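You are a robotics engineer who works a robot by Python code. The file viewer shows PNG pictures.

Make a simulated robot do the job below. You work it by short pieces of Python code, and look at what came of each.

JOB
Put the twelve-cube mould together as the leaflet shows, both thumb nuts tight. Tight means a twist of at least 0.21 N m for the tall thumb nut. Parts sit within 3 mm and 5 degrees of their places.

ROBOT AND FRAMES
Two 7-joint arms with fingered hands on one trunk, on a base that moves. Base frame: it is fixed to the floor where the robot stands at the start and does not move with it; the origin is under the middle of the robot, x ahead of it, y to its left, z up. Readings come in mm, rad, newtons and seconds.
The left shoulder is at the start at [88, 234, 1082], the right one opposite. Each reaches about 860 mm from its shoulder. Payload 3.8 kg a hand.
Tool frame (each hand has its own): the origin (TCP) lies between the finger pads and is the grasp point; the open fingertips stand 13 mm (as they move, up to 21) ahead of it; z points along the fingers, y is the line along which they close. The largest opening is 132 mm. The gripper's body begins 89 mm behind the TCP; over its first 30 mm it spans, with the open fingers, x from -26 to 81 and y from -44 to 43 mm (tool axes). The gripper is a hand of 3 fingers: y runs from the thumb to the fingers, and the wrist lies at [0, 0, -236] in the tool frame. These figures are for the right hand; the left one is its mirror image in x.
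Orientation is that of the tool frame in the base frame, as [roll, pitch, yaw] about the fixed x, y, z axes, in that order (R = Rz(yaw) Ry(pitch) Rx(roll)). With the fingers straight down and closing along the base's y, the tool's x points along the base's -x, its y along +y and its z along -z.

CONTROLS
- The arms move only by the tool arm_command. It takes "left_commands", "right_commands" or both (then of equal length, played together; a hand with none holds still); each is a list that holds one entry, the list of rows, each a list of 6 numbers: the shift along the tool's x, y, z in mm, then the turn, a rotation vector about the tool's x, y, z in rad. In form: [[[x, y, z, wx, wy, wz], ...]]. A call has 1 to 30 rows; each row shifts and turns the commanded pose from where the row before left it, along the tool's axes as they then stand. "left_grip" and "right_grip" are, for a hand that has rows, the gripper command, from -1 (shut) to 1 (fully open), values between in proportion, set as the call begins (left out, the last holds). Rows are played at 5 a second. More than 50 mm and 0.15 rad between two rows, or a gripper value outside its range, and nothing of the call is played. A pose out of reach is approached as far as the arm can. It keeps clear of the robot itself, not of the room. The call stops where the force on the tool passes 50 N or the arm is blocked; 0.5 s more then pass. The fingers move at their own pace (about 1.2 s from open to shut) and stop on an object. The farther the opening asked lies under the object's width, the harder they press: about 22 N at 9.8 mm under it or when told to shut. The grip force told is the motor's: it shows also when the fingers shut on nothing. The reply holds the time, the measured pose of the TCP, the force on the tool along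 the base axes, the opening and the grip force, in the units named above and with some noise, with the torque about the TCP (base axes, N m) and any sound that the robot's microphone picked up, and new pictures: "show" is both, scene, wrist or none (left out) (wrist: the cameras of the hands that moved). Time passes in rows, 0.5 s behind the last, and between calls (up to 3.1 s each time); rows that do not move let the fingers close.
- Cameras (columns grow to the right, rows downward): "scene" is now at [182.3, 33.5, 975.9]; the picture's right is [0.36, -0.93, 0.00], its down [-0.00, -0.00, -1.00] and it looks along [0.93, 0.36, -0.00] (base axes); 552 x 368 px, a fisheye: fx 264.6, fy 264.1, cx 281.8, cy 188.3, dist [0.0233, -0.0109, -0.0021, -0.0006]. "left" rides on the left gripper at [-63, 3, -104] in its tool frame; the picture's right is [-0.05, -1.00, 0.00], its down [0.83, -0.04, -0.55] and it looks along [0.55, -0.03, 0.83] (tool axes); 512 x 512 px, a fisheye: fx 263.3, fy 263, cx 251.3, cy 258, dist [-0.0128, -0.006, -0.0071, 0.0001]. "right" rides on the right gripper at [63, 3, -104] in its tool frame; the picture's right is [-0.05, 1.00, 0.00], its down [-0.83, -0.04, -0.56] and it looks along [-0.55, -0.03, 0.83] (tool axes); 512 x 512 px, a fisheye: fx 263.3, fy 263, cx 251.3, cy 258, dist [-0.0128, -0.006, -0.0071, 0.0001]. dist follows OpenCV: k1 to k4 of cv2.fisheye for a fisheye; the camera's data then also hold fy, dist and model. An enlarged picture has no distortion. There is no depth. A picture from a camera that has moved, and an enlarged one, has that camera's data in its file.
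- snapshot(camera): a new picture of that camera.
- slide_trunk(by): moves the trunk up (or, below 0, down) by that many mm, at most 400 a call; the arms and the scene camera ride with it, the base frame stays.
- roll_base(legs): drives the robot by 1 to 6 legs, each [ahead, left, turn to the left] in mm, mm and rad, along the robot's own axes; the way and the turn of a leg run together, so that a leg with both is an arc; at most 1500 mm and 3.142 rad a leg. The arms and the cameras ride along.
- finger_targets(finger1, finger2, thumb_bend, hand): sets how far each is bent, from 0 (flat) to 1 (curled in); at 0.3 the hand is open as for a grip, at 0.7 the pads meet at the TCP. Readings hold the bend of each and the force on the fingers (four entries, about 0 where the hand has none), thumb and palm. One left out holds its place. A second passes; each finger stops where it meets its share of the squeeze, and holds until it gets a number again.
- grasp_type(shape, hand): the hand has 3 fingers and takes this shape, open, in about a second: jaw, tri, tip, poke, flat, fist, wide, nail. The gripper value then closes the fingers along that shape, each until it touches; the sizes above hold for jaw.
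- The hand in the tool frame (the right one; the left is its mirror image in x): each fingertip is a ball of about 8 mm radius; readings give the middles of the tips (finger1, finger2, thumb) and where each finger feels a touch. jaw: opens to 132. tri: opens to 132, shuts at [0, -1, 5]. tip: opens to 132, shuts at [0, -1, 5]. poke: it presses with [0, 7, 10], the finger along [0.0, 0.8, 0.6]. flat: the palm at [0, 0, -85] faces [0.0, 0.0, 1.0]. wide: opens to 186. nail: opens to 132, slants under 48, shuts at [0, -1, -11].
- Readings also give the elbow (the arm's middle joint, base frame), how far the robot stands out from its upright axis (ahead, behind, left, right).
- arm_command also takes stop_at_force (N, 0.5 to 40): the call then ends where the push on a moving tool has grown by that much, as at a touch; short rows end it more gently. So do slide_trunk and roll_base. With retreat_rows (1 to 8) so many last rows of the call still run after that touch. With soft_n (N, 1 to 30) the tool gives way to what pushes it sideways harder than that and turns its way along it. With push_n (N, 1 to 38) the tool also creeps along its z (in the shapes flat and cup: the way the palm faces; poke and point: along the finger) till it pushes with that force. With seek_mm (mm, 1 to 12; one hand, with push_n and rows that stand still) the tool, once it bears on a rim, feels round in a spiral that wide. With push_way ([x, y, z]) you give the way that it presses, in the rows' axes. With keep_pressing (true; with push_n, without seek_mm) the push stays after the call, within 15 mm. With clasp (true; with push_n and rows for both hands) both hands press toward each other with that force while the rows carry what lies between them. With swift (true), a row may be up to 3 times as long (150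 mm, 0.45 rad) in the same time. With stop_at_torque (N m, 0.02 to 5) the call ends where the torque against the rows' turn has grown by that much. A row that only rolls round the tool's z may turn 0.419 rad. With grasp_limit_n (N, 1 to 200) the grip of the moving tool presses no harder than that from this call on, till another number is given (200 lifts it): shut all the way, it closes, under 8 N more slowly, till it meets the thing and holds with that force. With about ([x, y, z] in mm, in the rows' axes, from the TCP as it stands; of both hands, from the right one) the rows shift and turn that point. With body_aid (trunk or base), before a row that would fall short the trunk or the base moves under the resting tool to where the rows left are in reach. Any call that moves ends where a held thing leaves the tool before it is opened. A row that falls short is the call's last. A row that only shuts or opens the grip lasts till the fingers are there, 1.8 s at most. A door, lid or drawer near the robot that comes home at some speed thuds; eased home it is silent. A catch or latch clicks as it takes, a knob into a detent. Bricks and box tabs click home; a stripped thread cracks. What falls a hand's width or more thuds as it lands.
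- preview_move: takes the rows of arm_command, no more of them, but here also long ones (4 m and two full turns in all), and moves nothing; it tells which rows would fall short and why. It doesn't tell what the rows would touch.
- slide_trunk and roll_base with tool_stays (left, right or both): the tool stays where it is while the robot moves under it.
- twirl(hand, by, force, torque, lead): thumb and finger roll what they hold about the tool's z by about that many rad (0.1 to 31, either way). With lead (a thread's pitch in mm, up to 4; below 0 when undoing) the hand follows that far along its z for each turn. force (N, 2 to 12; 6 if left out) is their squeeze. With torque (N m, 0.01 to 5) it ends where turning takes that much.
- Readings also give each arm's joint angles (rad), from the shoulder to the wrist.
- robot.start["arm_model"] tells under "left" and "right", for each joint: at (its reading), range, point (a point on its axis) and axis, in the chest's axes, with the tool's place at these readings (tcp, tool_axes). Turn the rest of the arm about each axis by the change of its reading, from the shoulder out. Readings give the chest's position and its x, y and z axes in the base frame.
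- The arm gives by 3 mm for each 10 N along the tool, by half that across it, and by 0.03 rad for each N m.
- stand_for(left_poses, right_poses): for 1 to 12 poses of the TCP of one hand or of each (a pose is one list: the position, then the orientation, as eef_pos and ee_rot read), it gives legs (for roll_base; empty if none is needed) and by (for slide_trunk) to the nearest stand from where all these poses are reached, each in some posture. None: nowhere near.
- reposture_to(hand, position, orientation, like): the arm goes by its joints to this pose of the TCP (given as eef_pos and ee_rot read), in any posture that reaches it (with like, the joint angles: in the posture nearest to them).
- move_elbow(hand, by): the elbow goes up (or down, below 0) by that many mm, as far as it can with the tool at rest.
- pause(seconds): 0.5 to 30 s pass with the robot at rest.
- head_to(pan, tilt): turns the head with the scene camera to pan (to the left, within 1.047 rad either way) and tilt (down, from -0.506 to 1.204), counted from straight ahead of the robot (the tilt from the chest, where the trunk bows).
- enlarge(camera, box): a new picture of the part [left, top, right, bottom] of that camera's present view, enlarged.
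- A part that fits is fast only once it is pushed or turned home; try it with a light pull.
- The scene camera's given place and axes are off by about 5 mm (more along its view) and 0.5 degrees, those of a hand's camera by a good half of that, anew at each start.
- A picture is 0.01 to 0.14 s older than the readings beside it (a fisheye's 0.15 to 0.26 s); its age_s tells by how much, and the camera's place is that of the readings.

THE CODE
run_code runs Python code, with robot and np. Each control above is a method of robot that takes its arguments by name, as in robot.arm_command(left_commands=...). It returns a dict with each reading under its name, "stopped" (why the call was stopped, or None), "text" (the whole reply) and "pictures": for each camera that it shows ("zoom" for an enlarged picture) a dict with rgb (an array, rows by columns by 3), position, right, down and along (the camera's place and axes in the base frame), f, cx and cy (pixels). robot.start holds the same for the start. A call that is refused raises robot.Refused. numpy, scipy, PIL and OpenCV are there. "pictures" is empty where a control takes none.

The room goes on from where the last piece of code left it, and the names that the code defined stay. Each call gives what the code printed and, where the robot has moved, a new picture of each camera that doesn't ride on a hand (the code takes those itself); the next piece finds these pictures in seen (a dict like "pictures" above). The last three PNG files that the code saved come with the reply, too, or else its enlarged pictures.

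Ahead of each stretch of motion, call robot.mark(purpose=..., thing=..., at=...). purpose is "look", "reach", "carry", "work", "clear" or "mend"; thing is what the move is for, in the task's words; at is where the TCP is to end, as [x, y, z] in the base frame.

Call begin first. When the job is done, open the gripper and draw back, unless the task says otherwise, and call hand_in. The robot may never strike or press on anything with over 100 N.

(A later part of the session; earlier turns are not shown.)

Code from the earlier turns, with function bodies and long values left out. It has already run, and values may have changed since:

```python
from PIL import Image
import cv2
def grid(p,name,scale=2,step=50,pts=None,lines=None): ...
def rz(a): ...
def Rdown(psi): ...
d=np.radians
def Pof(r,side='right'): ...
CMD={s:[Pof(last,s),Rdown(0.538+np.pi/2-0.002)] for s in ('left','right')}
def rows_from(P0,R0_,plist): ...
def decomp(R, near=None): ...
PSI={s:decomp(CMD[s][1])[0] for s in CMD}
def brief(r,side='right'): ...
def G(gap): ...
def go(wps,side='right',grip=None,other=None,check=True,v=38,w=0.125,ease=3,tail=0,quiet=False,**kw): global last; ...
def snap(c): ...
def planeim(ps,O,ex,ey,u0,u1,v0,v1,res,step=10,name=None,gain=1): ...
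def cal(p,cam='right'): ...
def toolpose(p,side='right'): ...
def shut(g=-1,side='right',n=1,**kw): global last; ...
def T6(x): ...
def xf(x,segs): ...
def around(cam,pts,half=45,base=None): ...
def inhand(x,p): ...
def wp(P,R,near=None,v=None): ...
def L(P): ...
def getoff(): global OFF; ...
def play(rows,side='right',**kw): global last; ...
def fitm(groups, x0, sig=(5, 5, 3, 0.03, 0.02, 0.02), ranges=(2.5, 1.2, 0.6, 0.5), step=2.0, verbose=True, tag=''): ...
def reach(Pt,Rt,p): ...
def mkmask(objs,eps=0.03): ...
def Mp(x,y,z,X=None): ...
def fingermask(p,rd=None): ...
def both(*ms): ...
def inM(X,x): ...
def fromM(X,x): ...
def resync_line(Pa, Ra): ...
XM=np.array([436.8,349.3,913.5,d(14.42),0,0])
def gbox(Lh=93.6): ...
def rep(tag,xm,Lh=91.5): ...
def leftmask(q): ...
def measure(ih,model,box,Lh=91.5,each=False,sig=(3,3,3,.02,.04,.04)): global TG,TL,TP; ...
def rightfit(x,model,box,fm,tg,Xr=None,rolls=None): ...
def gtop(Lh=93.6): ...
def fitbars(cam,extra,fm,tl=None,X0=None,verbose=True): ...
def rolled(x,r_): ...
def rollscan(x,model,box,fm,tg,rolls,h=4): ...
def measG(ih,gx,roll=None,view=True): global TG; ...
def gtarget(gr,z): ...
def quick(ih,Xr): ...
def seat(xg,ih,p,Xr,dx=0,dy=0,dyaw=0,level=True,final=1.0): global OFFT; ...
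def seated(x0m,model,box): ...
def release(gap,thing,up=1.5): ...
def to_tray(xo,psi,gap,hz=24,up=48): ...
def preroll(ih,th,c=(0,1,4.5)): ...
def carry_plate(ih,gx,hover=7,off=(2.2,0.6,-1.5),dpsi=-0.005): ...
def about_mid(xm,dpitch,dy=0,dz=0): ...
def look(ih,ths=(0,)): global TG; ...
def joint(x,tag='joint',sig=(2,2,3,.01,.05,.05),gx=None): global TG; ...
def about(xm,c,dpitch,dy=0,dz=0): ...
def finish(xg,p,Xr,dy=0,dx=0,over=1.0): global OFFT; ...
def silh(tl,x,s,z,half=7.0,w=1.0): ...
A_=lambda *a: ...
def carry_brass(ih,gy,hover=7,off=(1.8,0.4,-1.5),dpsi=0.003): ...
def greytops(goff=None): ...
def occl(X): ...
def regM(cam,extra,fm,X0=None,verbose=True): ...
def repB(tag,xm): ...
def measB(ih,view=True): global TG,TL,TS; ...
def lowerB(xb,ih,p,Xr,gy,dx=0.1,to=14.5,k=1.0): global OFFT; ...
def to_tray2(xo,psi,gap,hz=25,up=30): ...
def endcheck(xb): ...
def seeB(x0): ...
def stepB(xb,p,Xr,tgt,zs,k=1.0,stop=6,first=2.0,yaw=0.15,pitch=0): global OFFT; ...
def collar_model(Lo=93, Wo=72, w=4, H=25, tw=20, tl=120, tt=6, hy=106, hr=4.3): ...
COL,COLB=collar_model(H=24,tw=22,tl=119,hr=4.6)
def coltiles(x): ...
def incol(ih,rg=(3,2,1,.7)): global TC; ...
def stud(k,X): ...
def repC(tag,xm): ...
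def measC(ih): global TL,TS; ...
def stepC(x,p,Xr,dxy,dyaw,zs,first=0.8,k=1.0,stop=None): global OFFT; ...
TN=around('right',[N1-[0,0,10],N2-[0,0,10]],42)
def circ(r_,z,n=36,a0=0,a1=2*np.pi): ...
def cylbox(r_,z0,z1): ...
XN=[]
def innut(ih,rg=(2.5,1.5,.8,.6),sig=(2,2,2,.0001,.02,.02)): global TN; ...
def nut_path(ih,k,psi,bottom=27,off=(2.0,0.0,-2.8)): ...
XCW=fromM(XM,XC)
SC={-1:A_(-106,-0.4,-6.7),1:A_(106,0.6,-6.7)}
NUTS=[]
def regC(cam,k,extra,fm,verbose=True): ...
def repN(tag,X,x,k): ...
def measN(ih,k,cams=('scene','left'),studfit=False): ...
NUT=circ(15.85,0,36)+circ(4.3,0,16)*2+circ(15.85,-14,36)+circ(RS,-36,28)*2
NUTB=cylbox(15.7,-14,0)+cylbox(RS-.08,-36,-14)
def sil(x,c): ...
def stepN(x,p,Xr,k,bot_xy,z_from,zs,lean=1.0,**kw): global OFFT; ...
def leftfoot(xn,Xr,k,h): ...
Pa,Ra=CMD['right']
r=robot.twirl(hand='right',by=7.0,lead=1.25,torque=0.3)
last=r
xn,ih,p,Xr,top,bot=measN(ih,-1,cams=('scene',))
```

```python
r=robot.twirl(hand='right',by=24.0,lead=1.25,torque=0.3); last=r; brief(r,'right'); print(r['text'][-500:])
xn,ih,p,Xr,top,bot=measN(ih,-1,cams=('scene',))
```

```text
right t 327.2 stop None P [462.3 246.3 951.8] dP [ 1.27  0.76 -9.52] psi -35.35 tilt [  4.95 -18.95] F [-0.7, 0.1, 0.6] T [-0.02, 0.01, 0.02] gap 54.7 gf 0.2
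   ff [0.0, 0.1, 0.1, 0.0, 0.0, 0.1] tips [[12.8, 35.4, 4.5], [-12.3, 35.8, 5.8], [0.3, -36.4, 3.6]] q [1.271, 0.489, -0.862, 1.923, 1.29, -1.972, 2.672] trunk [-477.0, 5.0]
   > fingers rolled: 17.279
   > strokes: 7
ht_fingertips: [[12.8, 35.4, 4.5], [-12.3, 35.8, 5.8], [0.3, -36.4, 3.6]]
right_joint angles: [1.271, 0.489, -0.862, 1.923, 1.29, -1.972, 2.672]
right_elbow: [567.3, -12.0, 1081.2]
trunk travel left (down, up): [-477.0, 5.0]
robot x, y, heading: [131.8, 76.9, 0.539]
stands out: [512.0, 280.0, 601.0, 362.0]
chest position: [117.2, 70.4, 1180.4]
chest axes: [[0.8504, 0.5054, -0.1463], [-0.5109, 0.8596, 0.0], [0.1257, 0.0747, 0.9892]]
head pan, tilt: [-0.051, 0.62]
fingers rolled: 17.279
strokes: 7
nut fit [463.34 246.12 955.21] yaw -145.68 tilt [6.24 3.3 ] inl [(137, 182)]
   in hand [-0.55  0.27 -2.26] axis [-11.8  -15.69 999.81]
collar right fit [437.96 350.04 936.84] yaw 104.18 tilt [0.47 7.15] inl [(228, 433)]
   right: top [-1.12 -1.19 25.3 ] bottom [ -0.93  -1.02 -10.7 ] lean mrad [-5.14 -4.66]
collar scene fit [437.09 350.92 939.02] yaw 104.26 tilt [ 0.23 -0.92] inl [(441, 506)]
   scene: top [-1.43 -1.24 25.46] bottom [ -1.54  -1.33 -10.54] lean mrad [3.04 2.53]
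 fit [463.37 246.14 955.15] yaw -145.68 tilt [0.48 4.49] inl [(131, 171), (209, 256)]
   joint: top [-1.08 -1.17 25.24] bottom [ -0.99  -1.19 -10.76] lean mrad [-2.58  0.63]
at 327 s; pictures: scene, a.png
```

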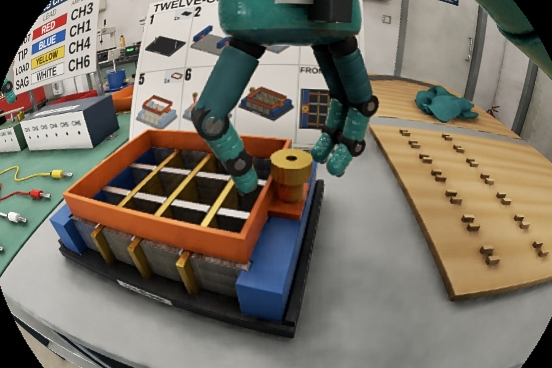

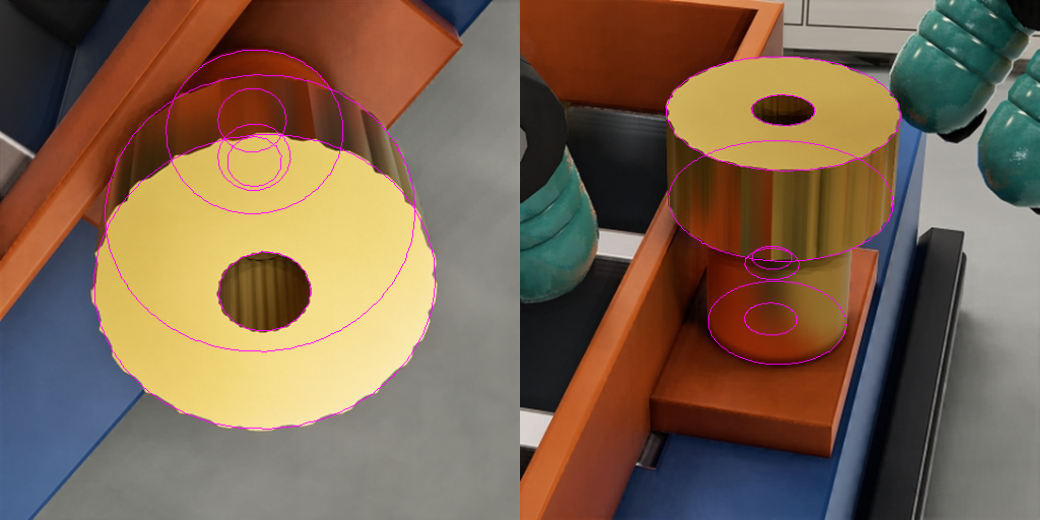

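```python
print(r['text']); print({k:v for k,v in r.items() if k not in('text','pictures') and not k.startswith('left')}.keys())
q=around('scene',[Mp(0,-105.5,10)],20)[0]; q2=around('scene',[Mp(10,-80,28)],40)[0]
Image.fromarray(np.hstack([cv2.resize(z['rgb'],None,fx=1.4,fy=1.4,interpolation=cv2.INTER_CUBIC) for z in (q,q2)])).save('a.png')
q=around('left',[Mp(0,105.5,10)],20)[0]; Image.fromarray(q['rgb']).save('b.png')
Xs,_=regM('scene',[(xn,NUTB),(XCW,COLB)],fingermask(p)); Xc_,_=regC('scene',-1,[(xn,NUTB)],fingermask(p)); repC('collar in mould',inM(Xs,Xc_))
```

```text
clock: 327.2
left_eef_pos: [284.6, 651.6, 1029.7]
left_ee_rot: [3.141, -0.004, -1.317]
left_ft_force: [-0.5, 0.8, -0.4]
left_mean force: [0.04, 0.01, -0.04]
left_torque: [-0.01, -0.01, -0.01]
left_finger_gap: 132.0
left_gripper_force: 0.1
left_shape: jaw
left_bend: [0.3, 0.3, 0.3]
left_finger forces: [0.0, 0.1, 0.2, 0.1, 0.1, 0.0]
left_fingertips: [[-11.3, 74.0, 5.0], [11.4, 73.2, 4.3], [0.6, -74.5, 4.0]]
left_joint angles: [1.44, 1.609, -1.182, 1.752, -1.349, 1.571, 0.204]
left_elbow: [-10.8, 609.2, 1260.6]
right_eef_pos: [462.3, 246.3, 951.8]
right_ee_rot: [3.129, -0.015, 0.954]
right_ft_force: [-0.7, 0.1, 0.6]
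right_mean force: [-0.26, -0.87, 0.42]
right_torque: [-0.02, 0.01, 0.02]
right_finger_gap: 54.7
right_gripper_force: 0.2
right_shape: tip
right_bend: [0.54, 0.53, 0.53]
right_finger forces: [0.0, 0.1, 0.1, 0.0, 0.0, 0.1]
right_fingertips: [[12.8, 35.4, 4.5], [-12.3, 35.8, 5.8], [0.3, -36.4, 3.6]]
right_joint angles: [1.271, 0.489, -0.862, 1.923, 1.29, -1.972, 2.672]
right_elbow: [567.3, -12.0, 1081.2]
trunk travel left (down, up): [-477.0, 5.0]
robot x, y, heading: [131.8, 76.9, 0.539]
stands out: [512.0, 280.0, 601.0, 362.0]
chest position: [117.2, 70.4, 1180.4]
chest axes: [[0.8504, 0.5054, -0.1463], [-0.5109, 0.8596, 0.0], [0.1257, 0.0747, 0.9892]]
head pan, tilt: [-0.051, 0.62]
fingers rolled: 17.279
strokes: 7
dict_keys(['stopped', 'clock', 'right_eef_pos', 'right_ee_rot', 'right_ft_force', 'right_mean force', 'right_torque', 'right_finger_gap', 'right_gripper_force', 'right_shape', 'right_bend', 'right_finger forces', 'right_fingertips', 'right_joint angles', 'right_elbow', 'trunk travel left (down, up)', 'robot x, y, heading', 'stands out', 'chest position', 'chest axes', 'head pan, tilt', 'fingers rolled', 'strokes'])
mould scene fit [435.99 348.91 915.6 ] yaw 14.50 tilt [3.8 0.1] inl [(72, 99), (170, 254)]
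collar scene fit [437.08 350.92 939.02] yaw 104.25 tilt [ 0.14 -0.93] inl [(443, 506)]
   collar in mould: [ 1.58  1.76 23.42] yaw 89.75 tilt [-3.8  -0.08] holes L/R [  2.05 107.67  -0.98] [   1.12 -104.33   -0.18]
at 327 s; pictures: a.png, b.png
```

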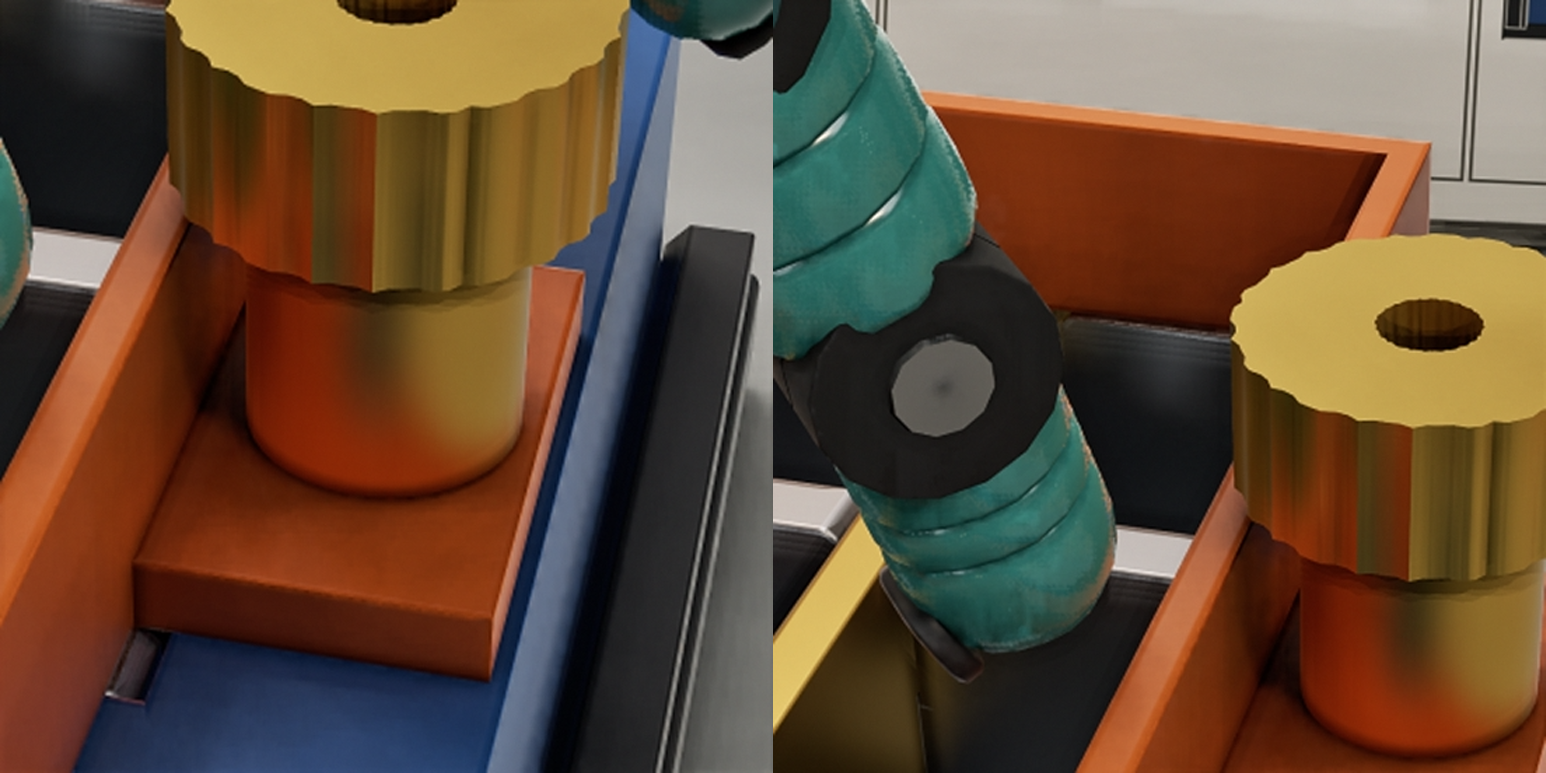

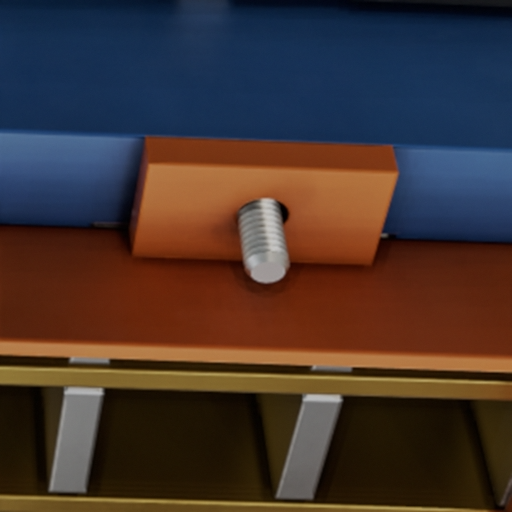

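```python
p=snap('right'); P,R=toolpose(p); CMD['right']=[P.copy(),R.copy()]; PSI['right']=decomp(R,d(-35))[0]
xn,ih,p=innut(ih)
back=3.2; Rf=Rdown(PSI['right']+back); R1=Rdown(PSI['right'])
Pf=xn[:3]-Rf@[0,1.3,0.0]; Pf[2]=xn[2]+0.1
print(Pf-P)
rows=rows_from(P,R,[(Pf,R1)])+[[0,0,0,0,0,-a] for a in (.2,.38,.41,.41,.41,.41,.41,.37,.2)]+[[0.]*6]
print(robot.preview_move(right_commands=[rows])['text'][:300])
robot.mark(purpose='work',thing='first thumb nut',at=L(Pf))
play(rows,right_grip=G(42)); PSI['right']=decomp(CMD['right'][1],d(148))[0]
xn,ih,p=innut(inhand(xn,snap('right')),rg=(4,2.5,1.5,.8,.6))
Image.fromarray(np.hstack([np.array(grid(TN[0],None,scale=1.2,step=0,lines=xf(xn,NUT))),cv2.resize(around('scene',[Mp(0,-100,30)],45)[0]['rgb'],(614,614))])).save('a.png')
```

```text
nut fit [463.37 246.21 955.29] yaw -145.68 tilt [3.7  4.04] inl [(133, 179)]
   in hand [-0.46  0.24 -2.35] axis [-14.3  -14.81 999.79]
[ 0.99 -1.22  2.44]
every row is in reach
right fingertips at the last pose, as now bent (base frame): [[427.0, 254.0, 951.0], [439.0, 275.0, 950.0], [494.0, 226.0, 952.0]]
right t 329.6 stop None P [463.6 246.8 955.2] dP [-0.87  1.28 -0.19] psi -211.93 tilt [1.69 0.82] F [0.2, 0.4, 0.3] T [-0.05, -0.01, -0.01] gap 43.0 gf 0.0
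   ff [0.0, 0.0, 0.0, 0.0, 0.1, 0.0] tips [[11.1, 27.8, 4.7], [-12.3, 27.5, 4.9], [0.1, -29.8, 3.9]] q [1.513, 0.651, -1.147, 1.923, 1.51, -1.669, -0.483] trunk [-477.0, 5.0]
   > right joints allow a turn about the tool's z of: [3.491, -2.443]
nut fit [462.83 247.57 955.09] yaw -145.68 tilt [0.54 1.14] inl [(152, 181)]
   in hand [-1.86  0.19  0.78] axis [   1.04    2.91 1000.  ]
at 330 s; pictures: scene, a.png
```

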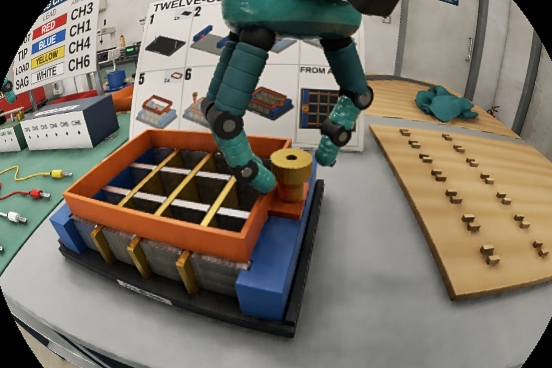

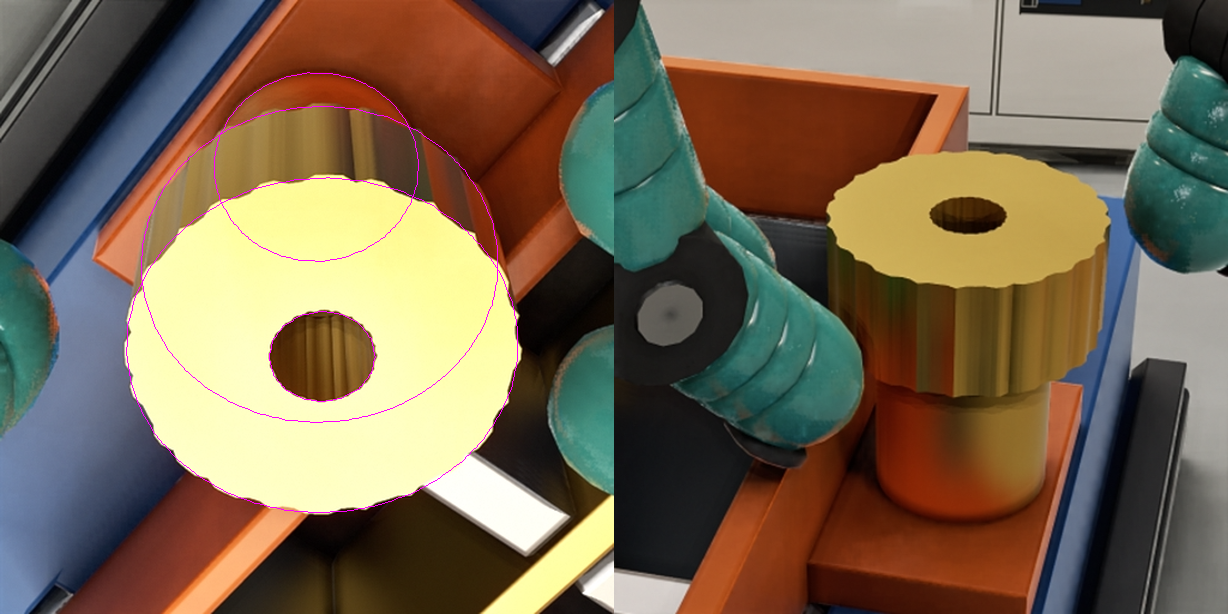

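```python
sh=ih[0]-A_(0,1.1,-0.6)
play([L(sh)+[0,0,0],[0.]*6,[0.]*6],right_grip=-1)
def knurl():
    return around('scene',[Mp(0,KY,35)],34)[0]['rgb']
KY=-105.5; k0=knurl()
rows=[[0,0,0.015,0,0,0.06]]+[[0,0,0.02,0,0,0.1]]*29
r=robot.arm_command(right_commands=[rows],about=[0,1.1,0],stop_at_torque=0.28); last=r; brief(r,'right'); print(r['stopped'])
r2=robot.pause(seconds=0.5); print(r2['right_torque'],r2['right_mean force'])
Image.fromarray(np.hstack([k0,knurl()])).save('a.png')
```

```text
right t 330.6 stop None P [465.  247.1 953.8] dP [-1.23  0.49 -0.22] psi 148.07 tilt [1.69 0.82] F [-0.9, 0.6, 1.8] T [-0.03, -0.01, -0.02] gap 24.9 gf 7.1
   ff [1.2, 0.6, 0.1, 0.0, 1.3, 0.1] tips [[12.0, 21.2, 3.9], [-11.6, 20.6, 6.8], [-0.3, -22.1, 3.5]] q [1.511, 0.651, -1.148, 1.918, 1.508, -1.667, -0.49] trunk [-477.0, 5.0]
   > right_touch: [[7.6, 15.2, 5.3], [-8.5, 14.1, 5.1], [-0.4, -14.2, 4.1]]
   > right joints allow a turn about the tool's z of: [3.491, -2.443]
right t 335.1 stop stopped in row 18 (right hand): the torque grew by the amount asked; the commanded pose is now the measured one P [463.6 246.8 953.8] dP [-2.63  0.19 -0.22] psi 50.60 tilt [ 0.73 -3.19] F [0.3, -1.2, 0.6] T [0.01, 0.02, 0.18] gap 23.2 gf 21.6
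   ff [11.8, 9.8, 0.0, 0.1, 21.1, 0.1] tips [[12.2, 18.4, 4.8], [-11.9, 18.1, 5.0], [-0.4, -20.8, 4.0]] q [1.475, 0.634, -1.108, 1.923, 1.478, -1.707, 1.215] trunk [-476.0, 5.0]
   > right_touch: [[9.2, 14.4, 5.2], [-8.3, 13.1, 5.3], [-0.3, -15.0, 3.9]]
   > right joints allow a turn about the tool's z of: [1.745, -4.189]
   > stopped in row 18 (right hand): the torque grew by the amount asked; the commanded pose is now the measured one
stopped in row 18 (right hand): the torque grew by the amount asked; the commanded pose is now the measured one
[0.01, 0.0, 0.19] [0.11, -1.04, 0.31]
at 336 s; pictures: scene, a.png
```

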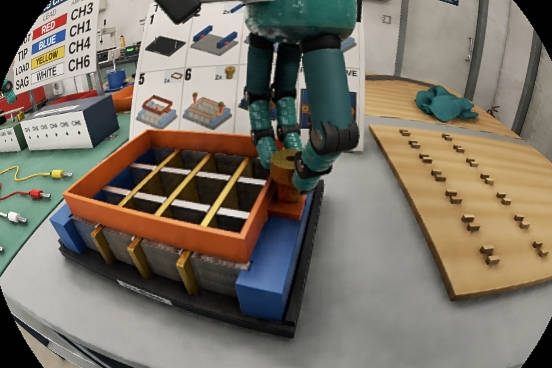

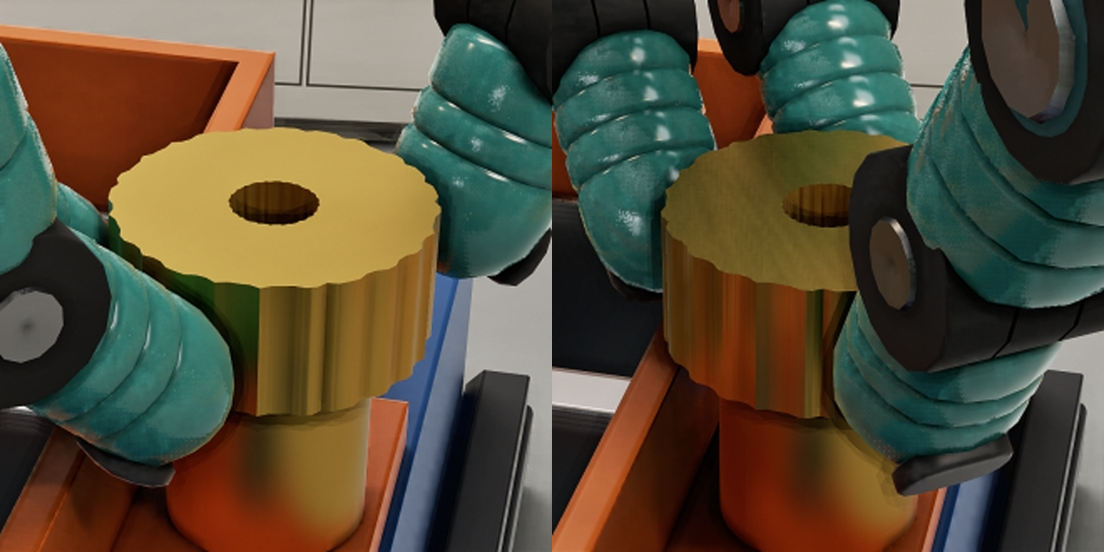

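```python
rows=[[0,0,0,0,0,0.008]]*4+[[0.]*6]*2
r=robot.arm_command(right_commands=[rows],about=[0,1.1,0],stop_at_torque=0.17); last=r; brief(r,'right'); print(r['stopped'])
```

```text
right t 337.6 stop None P [463.5 246.7 953.8] dP [-2.73  0.09 -0.22] psi 49.00 tilt [ 2.61 -0.95] F [0.4, 0.4, 0.2] T [0.03, 0.04, 0.26] gap 23.2 gf 22.4
   ff [12.8, 10.1, 0.0, 0.0, 21.4, 0.0] tips [[12.2, 18.4, 4.8], [-11.9, 18.1, 5.0], [-0.4, -20.8, 4.0]] q [1.473, 0.634, -1.107, 1.925, 1.478, -1.707, 1.243] trunk [-476.0, 5.0]
   > right_touch: [[8.7, 13.6, 4.7], [-8.7, 12.3, 4.8], [1.2, -15.6, 4.3]]
   > right joints allow a turn about the tool's z of: [1.745, -4.189]
None
at 338 s; pictures: scene
```

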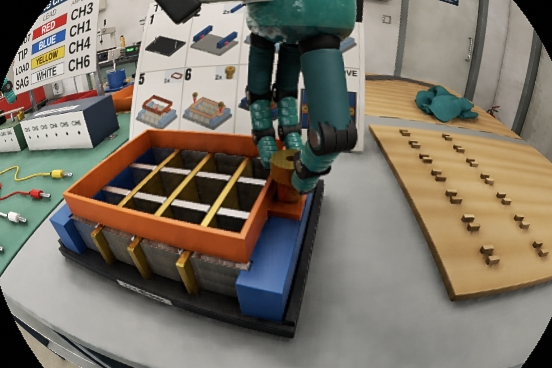

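```python
rows=[[0,0,0,0,0,0.01]]*3+[[0.]*6]*2
r=robot.arm_command(right_commands=[rows],about=[0,1.1,0],stop_at_torque=0.15); last=r; brief(r,'right'); print(r['stopped'])
print([robot.snapshot(camera='right').get('right_torque') for i in range(2)])
xn,ih,p,Xr,top,bot=measN((A_(0,1.1,-.5),inhand(np.r_[xn[:3],0,0,0],snap('right'))[1]),-1,cams=('scene',))
```

```text
right t 338.7 stop None P [463.5 246.7 953.8] dP [-2.73  0.09 -0.22] psi 47.34 tilt [ 3.38 -3.11] F [-0.5, 0.1, -0.6] T [0.03, -0.01, 0.33] gap 23.2 gf 21.9
   ff [13.2, 10.1, 0.0, 0.0, 21.5, 0.0] tips [[12.2, 18.4, 4.8], [-11.9, 18.1, 5.0], [-0.4, -20.8, 4.0]] q [1.471, 0.634, -1.105, 1.927, 1.477, -1.709, 1.272] trunk [-476.0, 5.0]
   > right_touch: [[9.1, 14.4, 5.1], [-9.1, 12.4, 5.0], [0.9, -14.9, 3.9]]
   > right joints allow a turn about the tool's z of: [1.745, -4.189]
None
[None, None]
nut fit [463.87 244.67 955.02] yaw 0.00 tilt [-4.19  5.32] inl [(104, 142)]
   in hand [-0.43  0.11 -0.58] axis [  0.31 -11.68 999.93]
collar right fit [438.   348.84 937.79] yaw 104.26 tilt [-1.35  5.43] inl [(255, 488)]
   right: top [-0.84 -1.57 23.92] bottom [ -0.86  -1.67 -12.08] lean mrad [0.59 2.77]
collar scene fit [437.04 350.86 939.15] yaw 104.22 tilt [-0.2  -1.37] inl [(434, 505)]
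   scene: top [-0.67 -0.97 24.57] bottom [ -0.81  -1.   -11.43] lean mrad [3.85 0.93]
 fit [463.5  245.05 955.91] yaw 0.00 tilt [-2.64 11.  ] inl [(71, 102), (89, 102)]
   joint: top [-1.1  -1.12 24.81] bottom [ -1.3   -1.11 -11.19] lean mrad [ 5.71 -0.12]
at 339 s; pictures: scene, a.png
```

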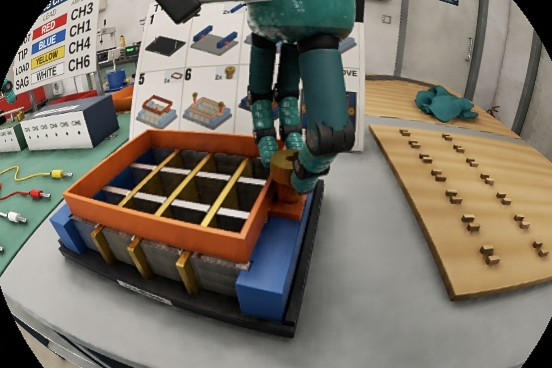

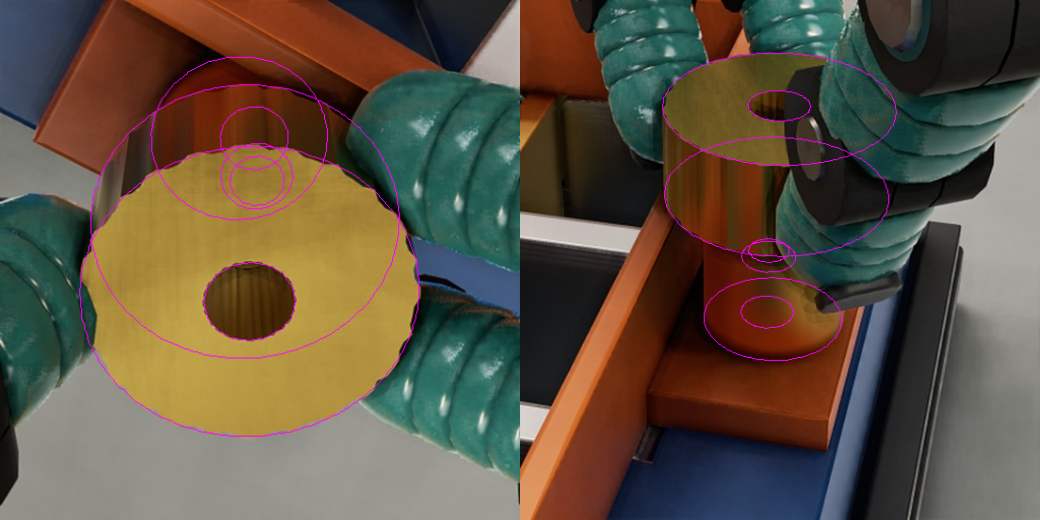

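```python
NUTS.append(np.r_[inM(Xr,xn)[:3],0,0,0])
p=snap('right'); P,R=toolpose(p); CMD['right']=[Pof(last).copy(),R.copy()]; PSI['right']=decomp(R,d(47))[0]
P0,R0=CMD['right']; T=XN[1][:3]+[0,0,30]; u=T-P0; u[2]=0; u/=np.linalg.norm(u)
robot.mark(purpose='clear',thing='first thumb nut',at=L(P0+[0,0,30]))
play([[0.]*6]*2+rows_from(P0,R0,[(P0+[0,0,5],R0),(P0+[0,0,17],R0),(P0+[0,0,29]+u*3,R0)]),right_grip=G(48))
robot.mark(purpose='reach',thing='second thumb nut',at=L(XN[1][:3]))
P1=CMD['right'][0]; mid=P1*.22+T*.78; mid[2]=968
r=go([(mid,d(143),(0,0)),(T,d(165),None,22)],v=42,w=0.135,ease=2.5,tail=1)
def seeN(x0):
    global TN
    p=snap('right'); x0=np.r_[x0[:3],0,0,0]; TN=around('right',[x0[:3]-[0,0,8]],46)
    x=fitm([(TN,NUT,both(mkmask([(x0,NUTB)]),fingermask(p)))],x0,sig=(3,3,2,.0001,.002,.002),ranges=(4,2.5,1.5,.8,.6),tag='nut'); print('   in hand',inhand(x,p)[0])
    Image.fromarray(np.hstack([np.array(grid(TN[0],None,scale=1.2,step=0,lines=xf(x,NUT))),cv2.resize(p['rgb'],(614,614))])).save('a.png'); return x,p
xn,p=seeN(XN[1])
```

```text
right t 340.9 stop None P [462.7 244.5 983.7] dP [-1.88  0.6   0.9 ] psi 46.88 tilt [ 3.45 -5.97] F [0.3, -0.1, 0.7] T [-0.02, 0.02, 0.0] gap 47.7 gf 0.1
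   ff [0.0, 0.0, 0.0, 0.0, 0.0, 0.0] tips [[11.4, 31.8, 5.2], [-11.8, 32.3, 6.1], [0.5, -32.3, 3.9]] q [1.513, 0.648, -1.061, 1.93, 1.538, -1.747, 1.29] trunk [-476.0, 5.0]
   > right joints allow a turn about the tool's z of: [1.745, -4.189]
rows 25
right t 346.1 stop None P [ 654.4 -268.2  937.4] dP [-6.89 -2.71  0.73] psi 164.17 tilt [-2.45  2.35] F [-0.3, -0.9, 0.5] T [0.01, 0.01, -0.01] gap 47.7 gf 0.1
   ff [0.0, 0.1, 0.0, 0.1, 0.0, 0.1] tips [[11.4, 31.8, 5.2], [-11.8, 32.3, 6.1], [0.5, -32.3, 3.9]] q [0.721, 2.112, -1.093, 1.89, 1.965, -1.021, -2.346] trunk [-476.0, 5.0]
   > right joints allow a turn about the tool's z of: [5.411, -0.698]
nut fit [ 661.16 -265.31  905.89] yaw 0.00 tilt [-0.82 -0.42] inl [(123, 174)]
   in hand [-4.85 -5.24 32.42]
at 346 s; pictures: scene, a.png
```

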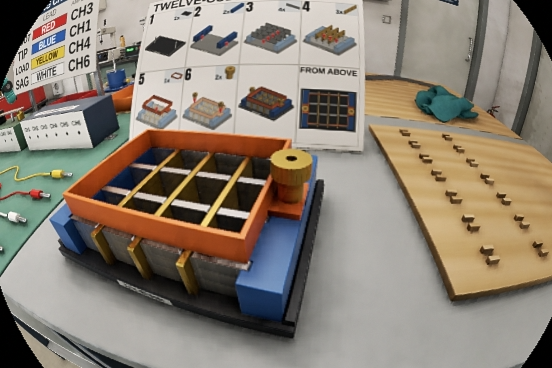

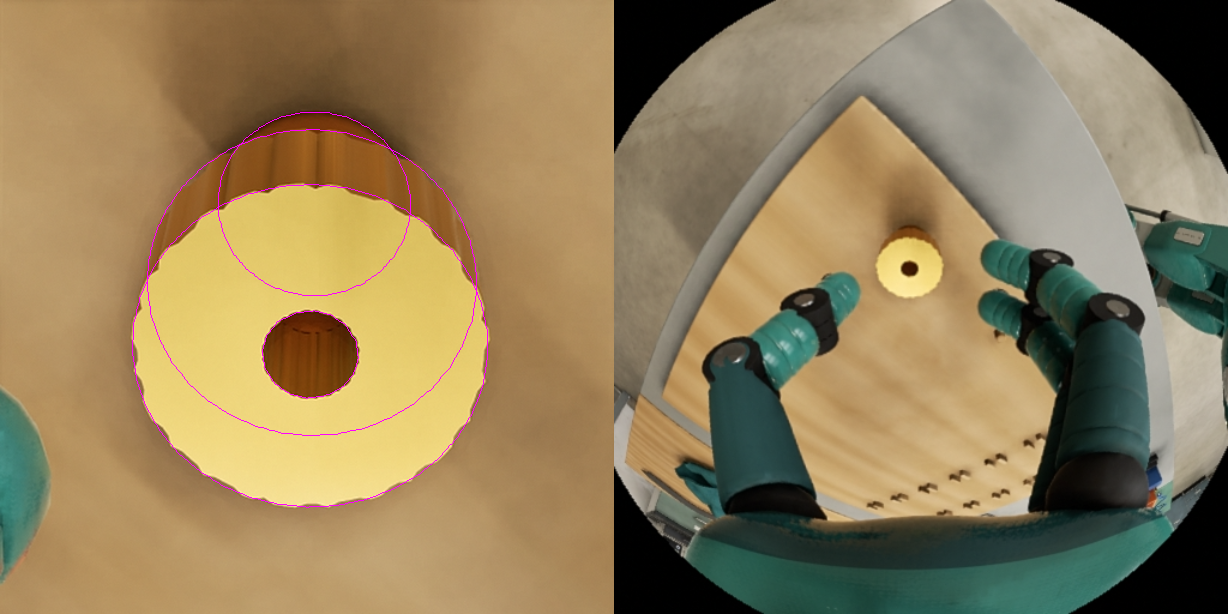

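```python
CMD['right']=[Pof(last).copy(),Rdown(d(164.38))]; PSI['right']=d(164.38)
Rt=Rdown(d(164.3)); Pa,Ra=reach(xn[:3]-Rt@[0,1.0,-0.4],Rt,p); print(Pa-CMD['right'][0])
r=go([wp(Pa+[0,0,17],Ra,v=13),wp(Pa,Ra,v=12)],ease=1.5,grip=G(44))
assert r and r['stopped'] is None and abs(r['right_ft_force'][2])<3
shut()
xn,ih,p=innut(inhand(xn,snap('right')))
Image.fromarray(np.array(grid(TN[0],None,scale=1.2,step=0,lines=xf(xn,NUT)))).save('a.png')
```

```text
[  7.24   2.81 -32.85]
rows 5
right t 347.3 stop None P [ 662.5 -265.   906.3] dP [0.86 0.39 1.75] psi 164.17 tilt [ 0.4  -5.93] F [0.3, -0.3, 0.1] T [0.02, 0.0, 0.0] gap 42.5 gf 0.0
   ff [0.0, 0.0, 0.1, 0.0, 0.0, 0.0] tips [[12.1, 30.1, 6.7], [-12.8, 30.2, 5.3], [0.2, -30.5, 4.0]] q [0.689, 2.039, -1.108, 1.862, 1.908, -0.963, -2.314] trunk [-476.0, 5.0]
   > right joints allow a turn about the tool's z of: [5.236, -0.698]
right t 348.6 stop None P [ 662.6 -265.   906.5] dP [0.96 0.39 1.95] psi 164.17 tilt [ 0.4  -5.93] F [0.7, 0.0, 0.0] T [0.0, 0.01, -0.02] gap 21.9 gf 15.0
   ff [6.1, 4.3, 0.1, 0.0, 10.6, 0.1] tips [[11.8, 19.8, 5.1], [-11.1, 19.8, 5.7], [-0.2, -20.3, 4.0]] q [0.689, 2.039, -1.108, 1.864, 1.906, -0.963, -2.314] trunk [-476.0, 5.0]
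   > right_touch: [[8.9, 15.5, 5.2], [-8.1, 14.9, 5.5], [0.0, -13.3, 3.5]]
   > right joints allow a turn about the tool's z of: [5.236, -0.698]
nut fit [ 660.53 -263.94  906.29] yaw -0.00 tilt [ 6.06 -2.48] inl [(125, 152)]
   in hand [-0.4  1.1 -0.8] axis [ -5.24   5.54 999.97]
at 349 s; pictures: scene, a.png
```

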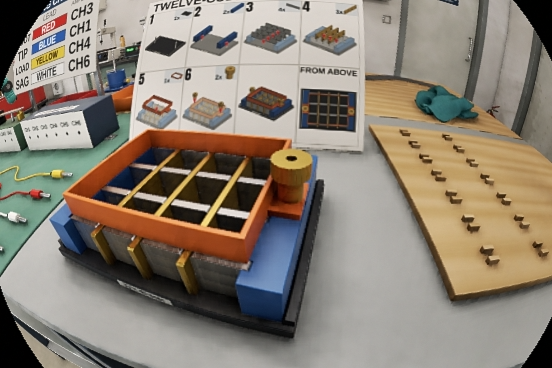

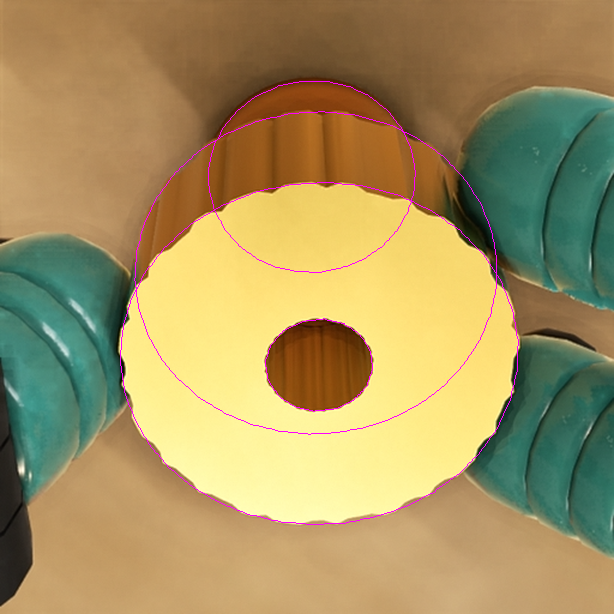

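```python
getoff(); print(OFF[0])
robot.mark(purpose='carry',thing='second thumb nut',at=L(Mp(0.6,105.3,50)))
wps=nut_path(ih,1,d(266),bottom=28,off=(0.5,0.4,1.0)); print(wps[-1])
r=go(wps,v=40,ease=2.5,tail=2)
XCW=fromM(XM,[1.2,0.3,23.6,d(89.75),0,0])
xn,ih,p=innut(ih)
grid(cal(p),'a.png',lines=xf(XCW,COL[:8]))
q=around('scene',[Mp(0,105.5,40)],36)[0]; q2=around('left',[Mp(0,105.5,35)],30)[0]
Image.fromarray(np.hstack([cv2.resize(z['rgb'],(700,700),interpolation=cv2.INTER_CUBIC) for z in (q,q2)])).save('b.png')
```

```text
[-0.15  0.76  0.95]
(array([411.16, 452.01, 975.71]), np.float64(4.642575810304916), array([ 0.01, -0.01]), 16)
Traceback (most recent call last):
  File "code148", line 4, in <module>
    r=go(wps,v=40,ease=2.5,tail=2)
  File "code17", line 46, in go
    assert len(rows)<=30, len(rows)
           ^^^^^^^^^^^^^
AssertionError: 33
at 349 s; pictures: none, as the robot has not moved
```

```python
wps=nut_path(ih,1,d(266),bottom=28,off=(0.5,0.4,1.0))
wps[1]=(wps[1][0],wps[1][1]+.1,None,30); wps[-1]=wps[-1][:3]+(20,)
r=go(wps,v=46,ease=2,tail=1)
XCW=fromM(XM,[1.2,0.3,23.6,d(89.75),0,0])
xn,ih,p=innut(ih)
grid(cal(p),'a.png',lines=xf(XCW,COL[:8]))
q=around('scene',[Mp(0,105.5,40)],36)[0]; q2=around('left',[Mp(0,105.5,35)],30)[0]
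Image.fromarray(np.hstack([cv2.resize(z['rgb'],(700,700),interpolation=cv2.INTER_CUBIC) for z in (q,q2)])).save('b.png')
```

```text
rows 29
right t 354.6 stop None P [411.6 452.8 975.1] dP [ 0.44  0.79 -0.61] psi 265.87 tilt [ 0.38 -3.03] F [0.9, -0.4, -2.1] T [0.02, -0.02, -0.02] gap 21.6 gf 22.0
   ff [11.9, 9.9, 0.1, 0.1, 20.2, 0.0] tips [[11.8, 19.8, 5.1], [-11.5, 20.5, 4.6], [-0.1, -19.6, 4.4]] q [1.777, -0.003, -1.133, 0.946, 1.45, -1.66, -2.817] trunk [-476.0, 5.0]
   > right_touch: [[8.6, 15.0, 4.4], [-9.0, 14.5, 5.3], [-0.6, -13.2, 4.0]]
   > right joints allow a turn about the tool's z of: [5.934, -0.175]
nut fit [411.67 451.64 974.43] yaw 101.68 tilt [15.08 11.21] inl [(119, 149)]
   in hand [-0.65  1.83 -0.73] axis [-18.64 -12.46 999.75]
at 355 s; pictures: scene, a.png, b.png
```

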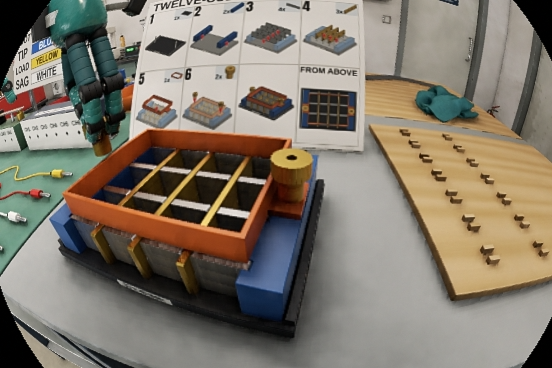

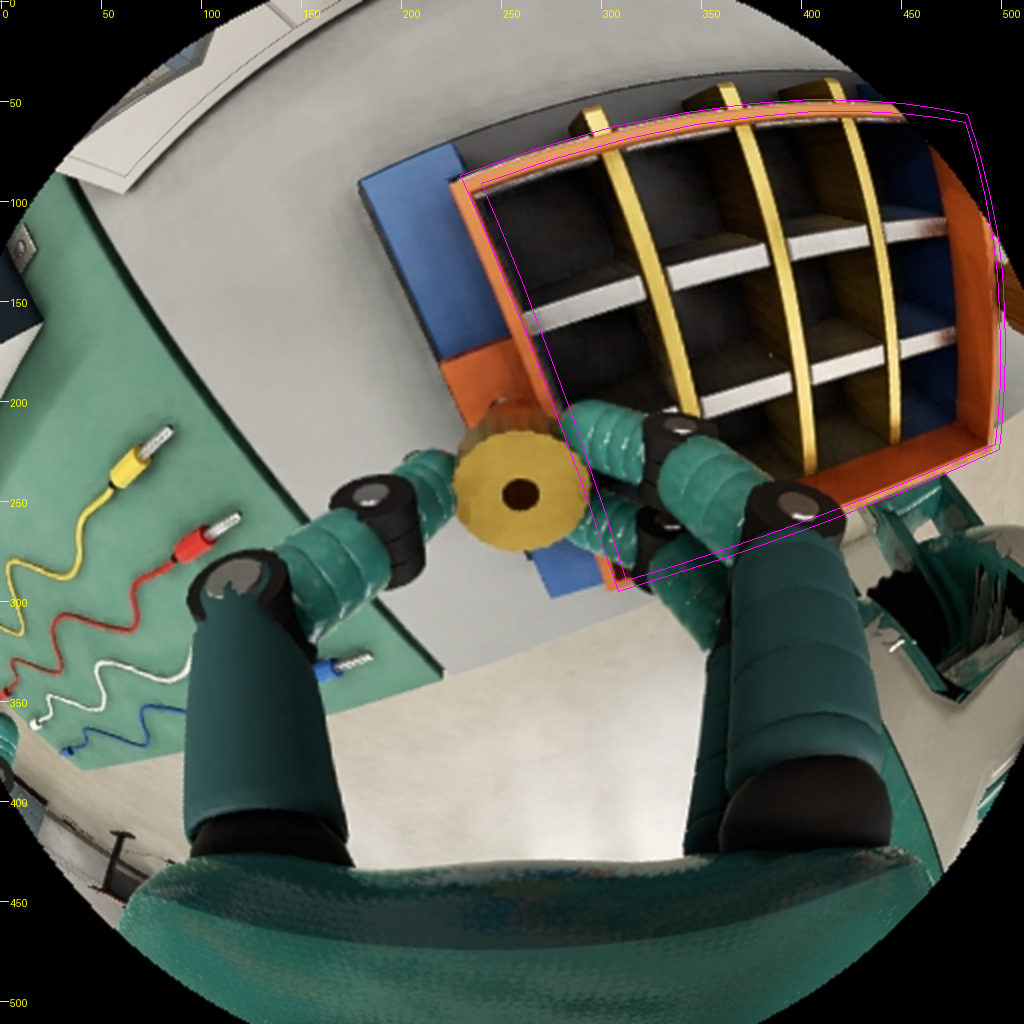

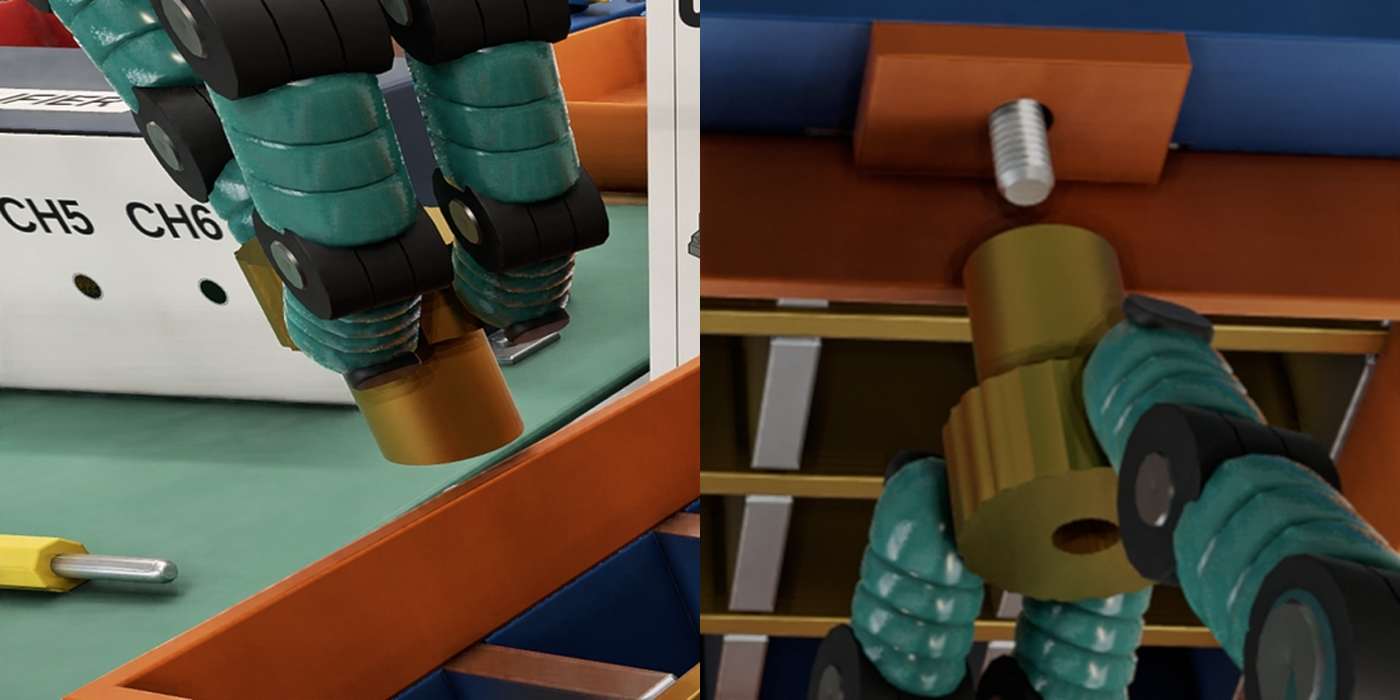

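```python
SC[1]=A_(105.2,0.7,-6.7)
xn,ih,p,Xr,top,bot=measN(ih,1,cams=('left','scene'),studfit=True)
Xl,tl=regC('left',1,[(xn,NUTB)],fingermask(p),verbose=False); tc,Rc=T6(Xl); Rm=Rc@rz(-d(90)); S=tc+Rc@SC[1]
q=around('left',[S],16)[0]
ims=[np.array(planeim([q],S+[0,0,h],Rm[:,0],-Rm[:,1],-14,14,-20,20,0.06,step=2,name='b.png')) for h in (-11.3,0,bot[2])]
Image.fromarray(np.hstack(ims)).save('b.png')
```

```text
nut fit [411.68 451.63 974.47] yaw 101.68 tilt [15.34 11.1 ] inl [(119, 143)]
   in hand [-0.64  1.83 -0.77] axis [-18.56 -12.73 999.75]
collar right fit [435.8  352.95 936.25] yaw 104.25 tilt [ 7.85 -0.25] inl [(259, 348)]
   right: top [ 1.7  -3.34 44.15] bottom [ 1.37 -2.97  8.15] lean mrad [  9.16 -10.05]
collar left fit [439.34 348.81 936.51] yaw 104.51 tilt [11.64 -7.03] inl [(177, 363)]
collar scene fit [437.17 350.83 939.09] yaw 104.25 tilt [ 0.74 -1.56] inl [(428, 562)]
   stud in collar [104.76  -0.03  -6.68]
   left: top [ 2.25 -0.75 44.85] bottom [1.41 0.19 8.87] lean mrad [ 23.37 -26.08]
   scene: top [ 1.79 -4.09 45.7 ] bottom [ 1.02 -3.74  9.71] lean mrad [21.31 -9.68]
 fit [411.68 451.64 974.21] yaw 101.68 tilt [39.61 -4.78] inl [(77, 143), (67, 191), (74, 146)]
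   joint: top [ 1.7  -3.33 43.89] bottom [ 2.14 -2.26  7.91] lean mrad [-12.21 -29.66]
at 355 s; pictures: a.png, b.png
```

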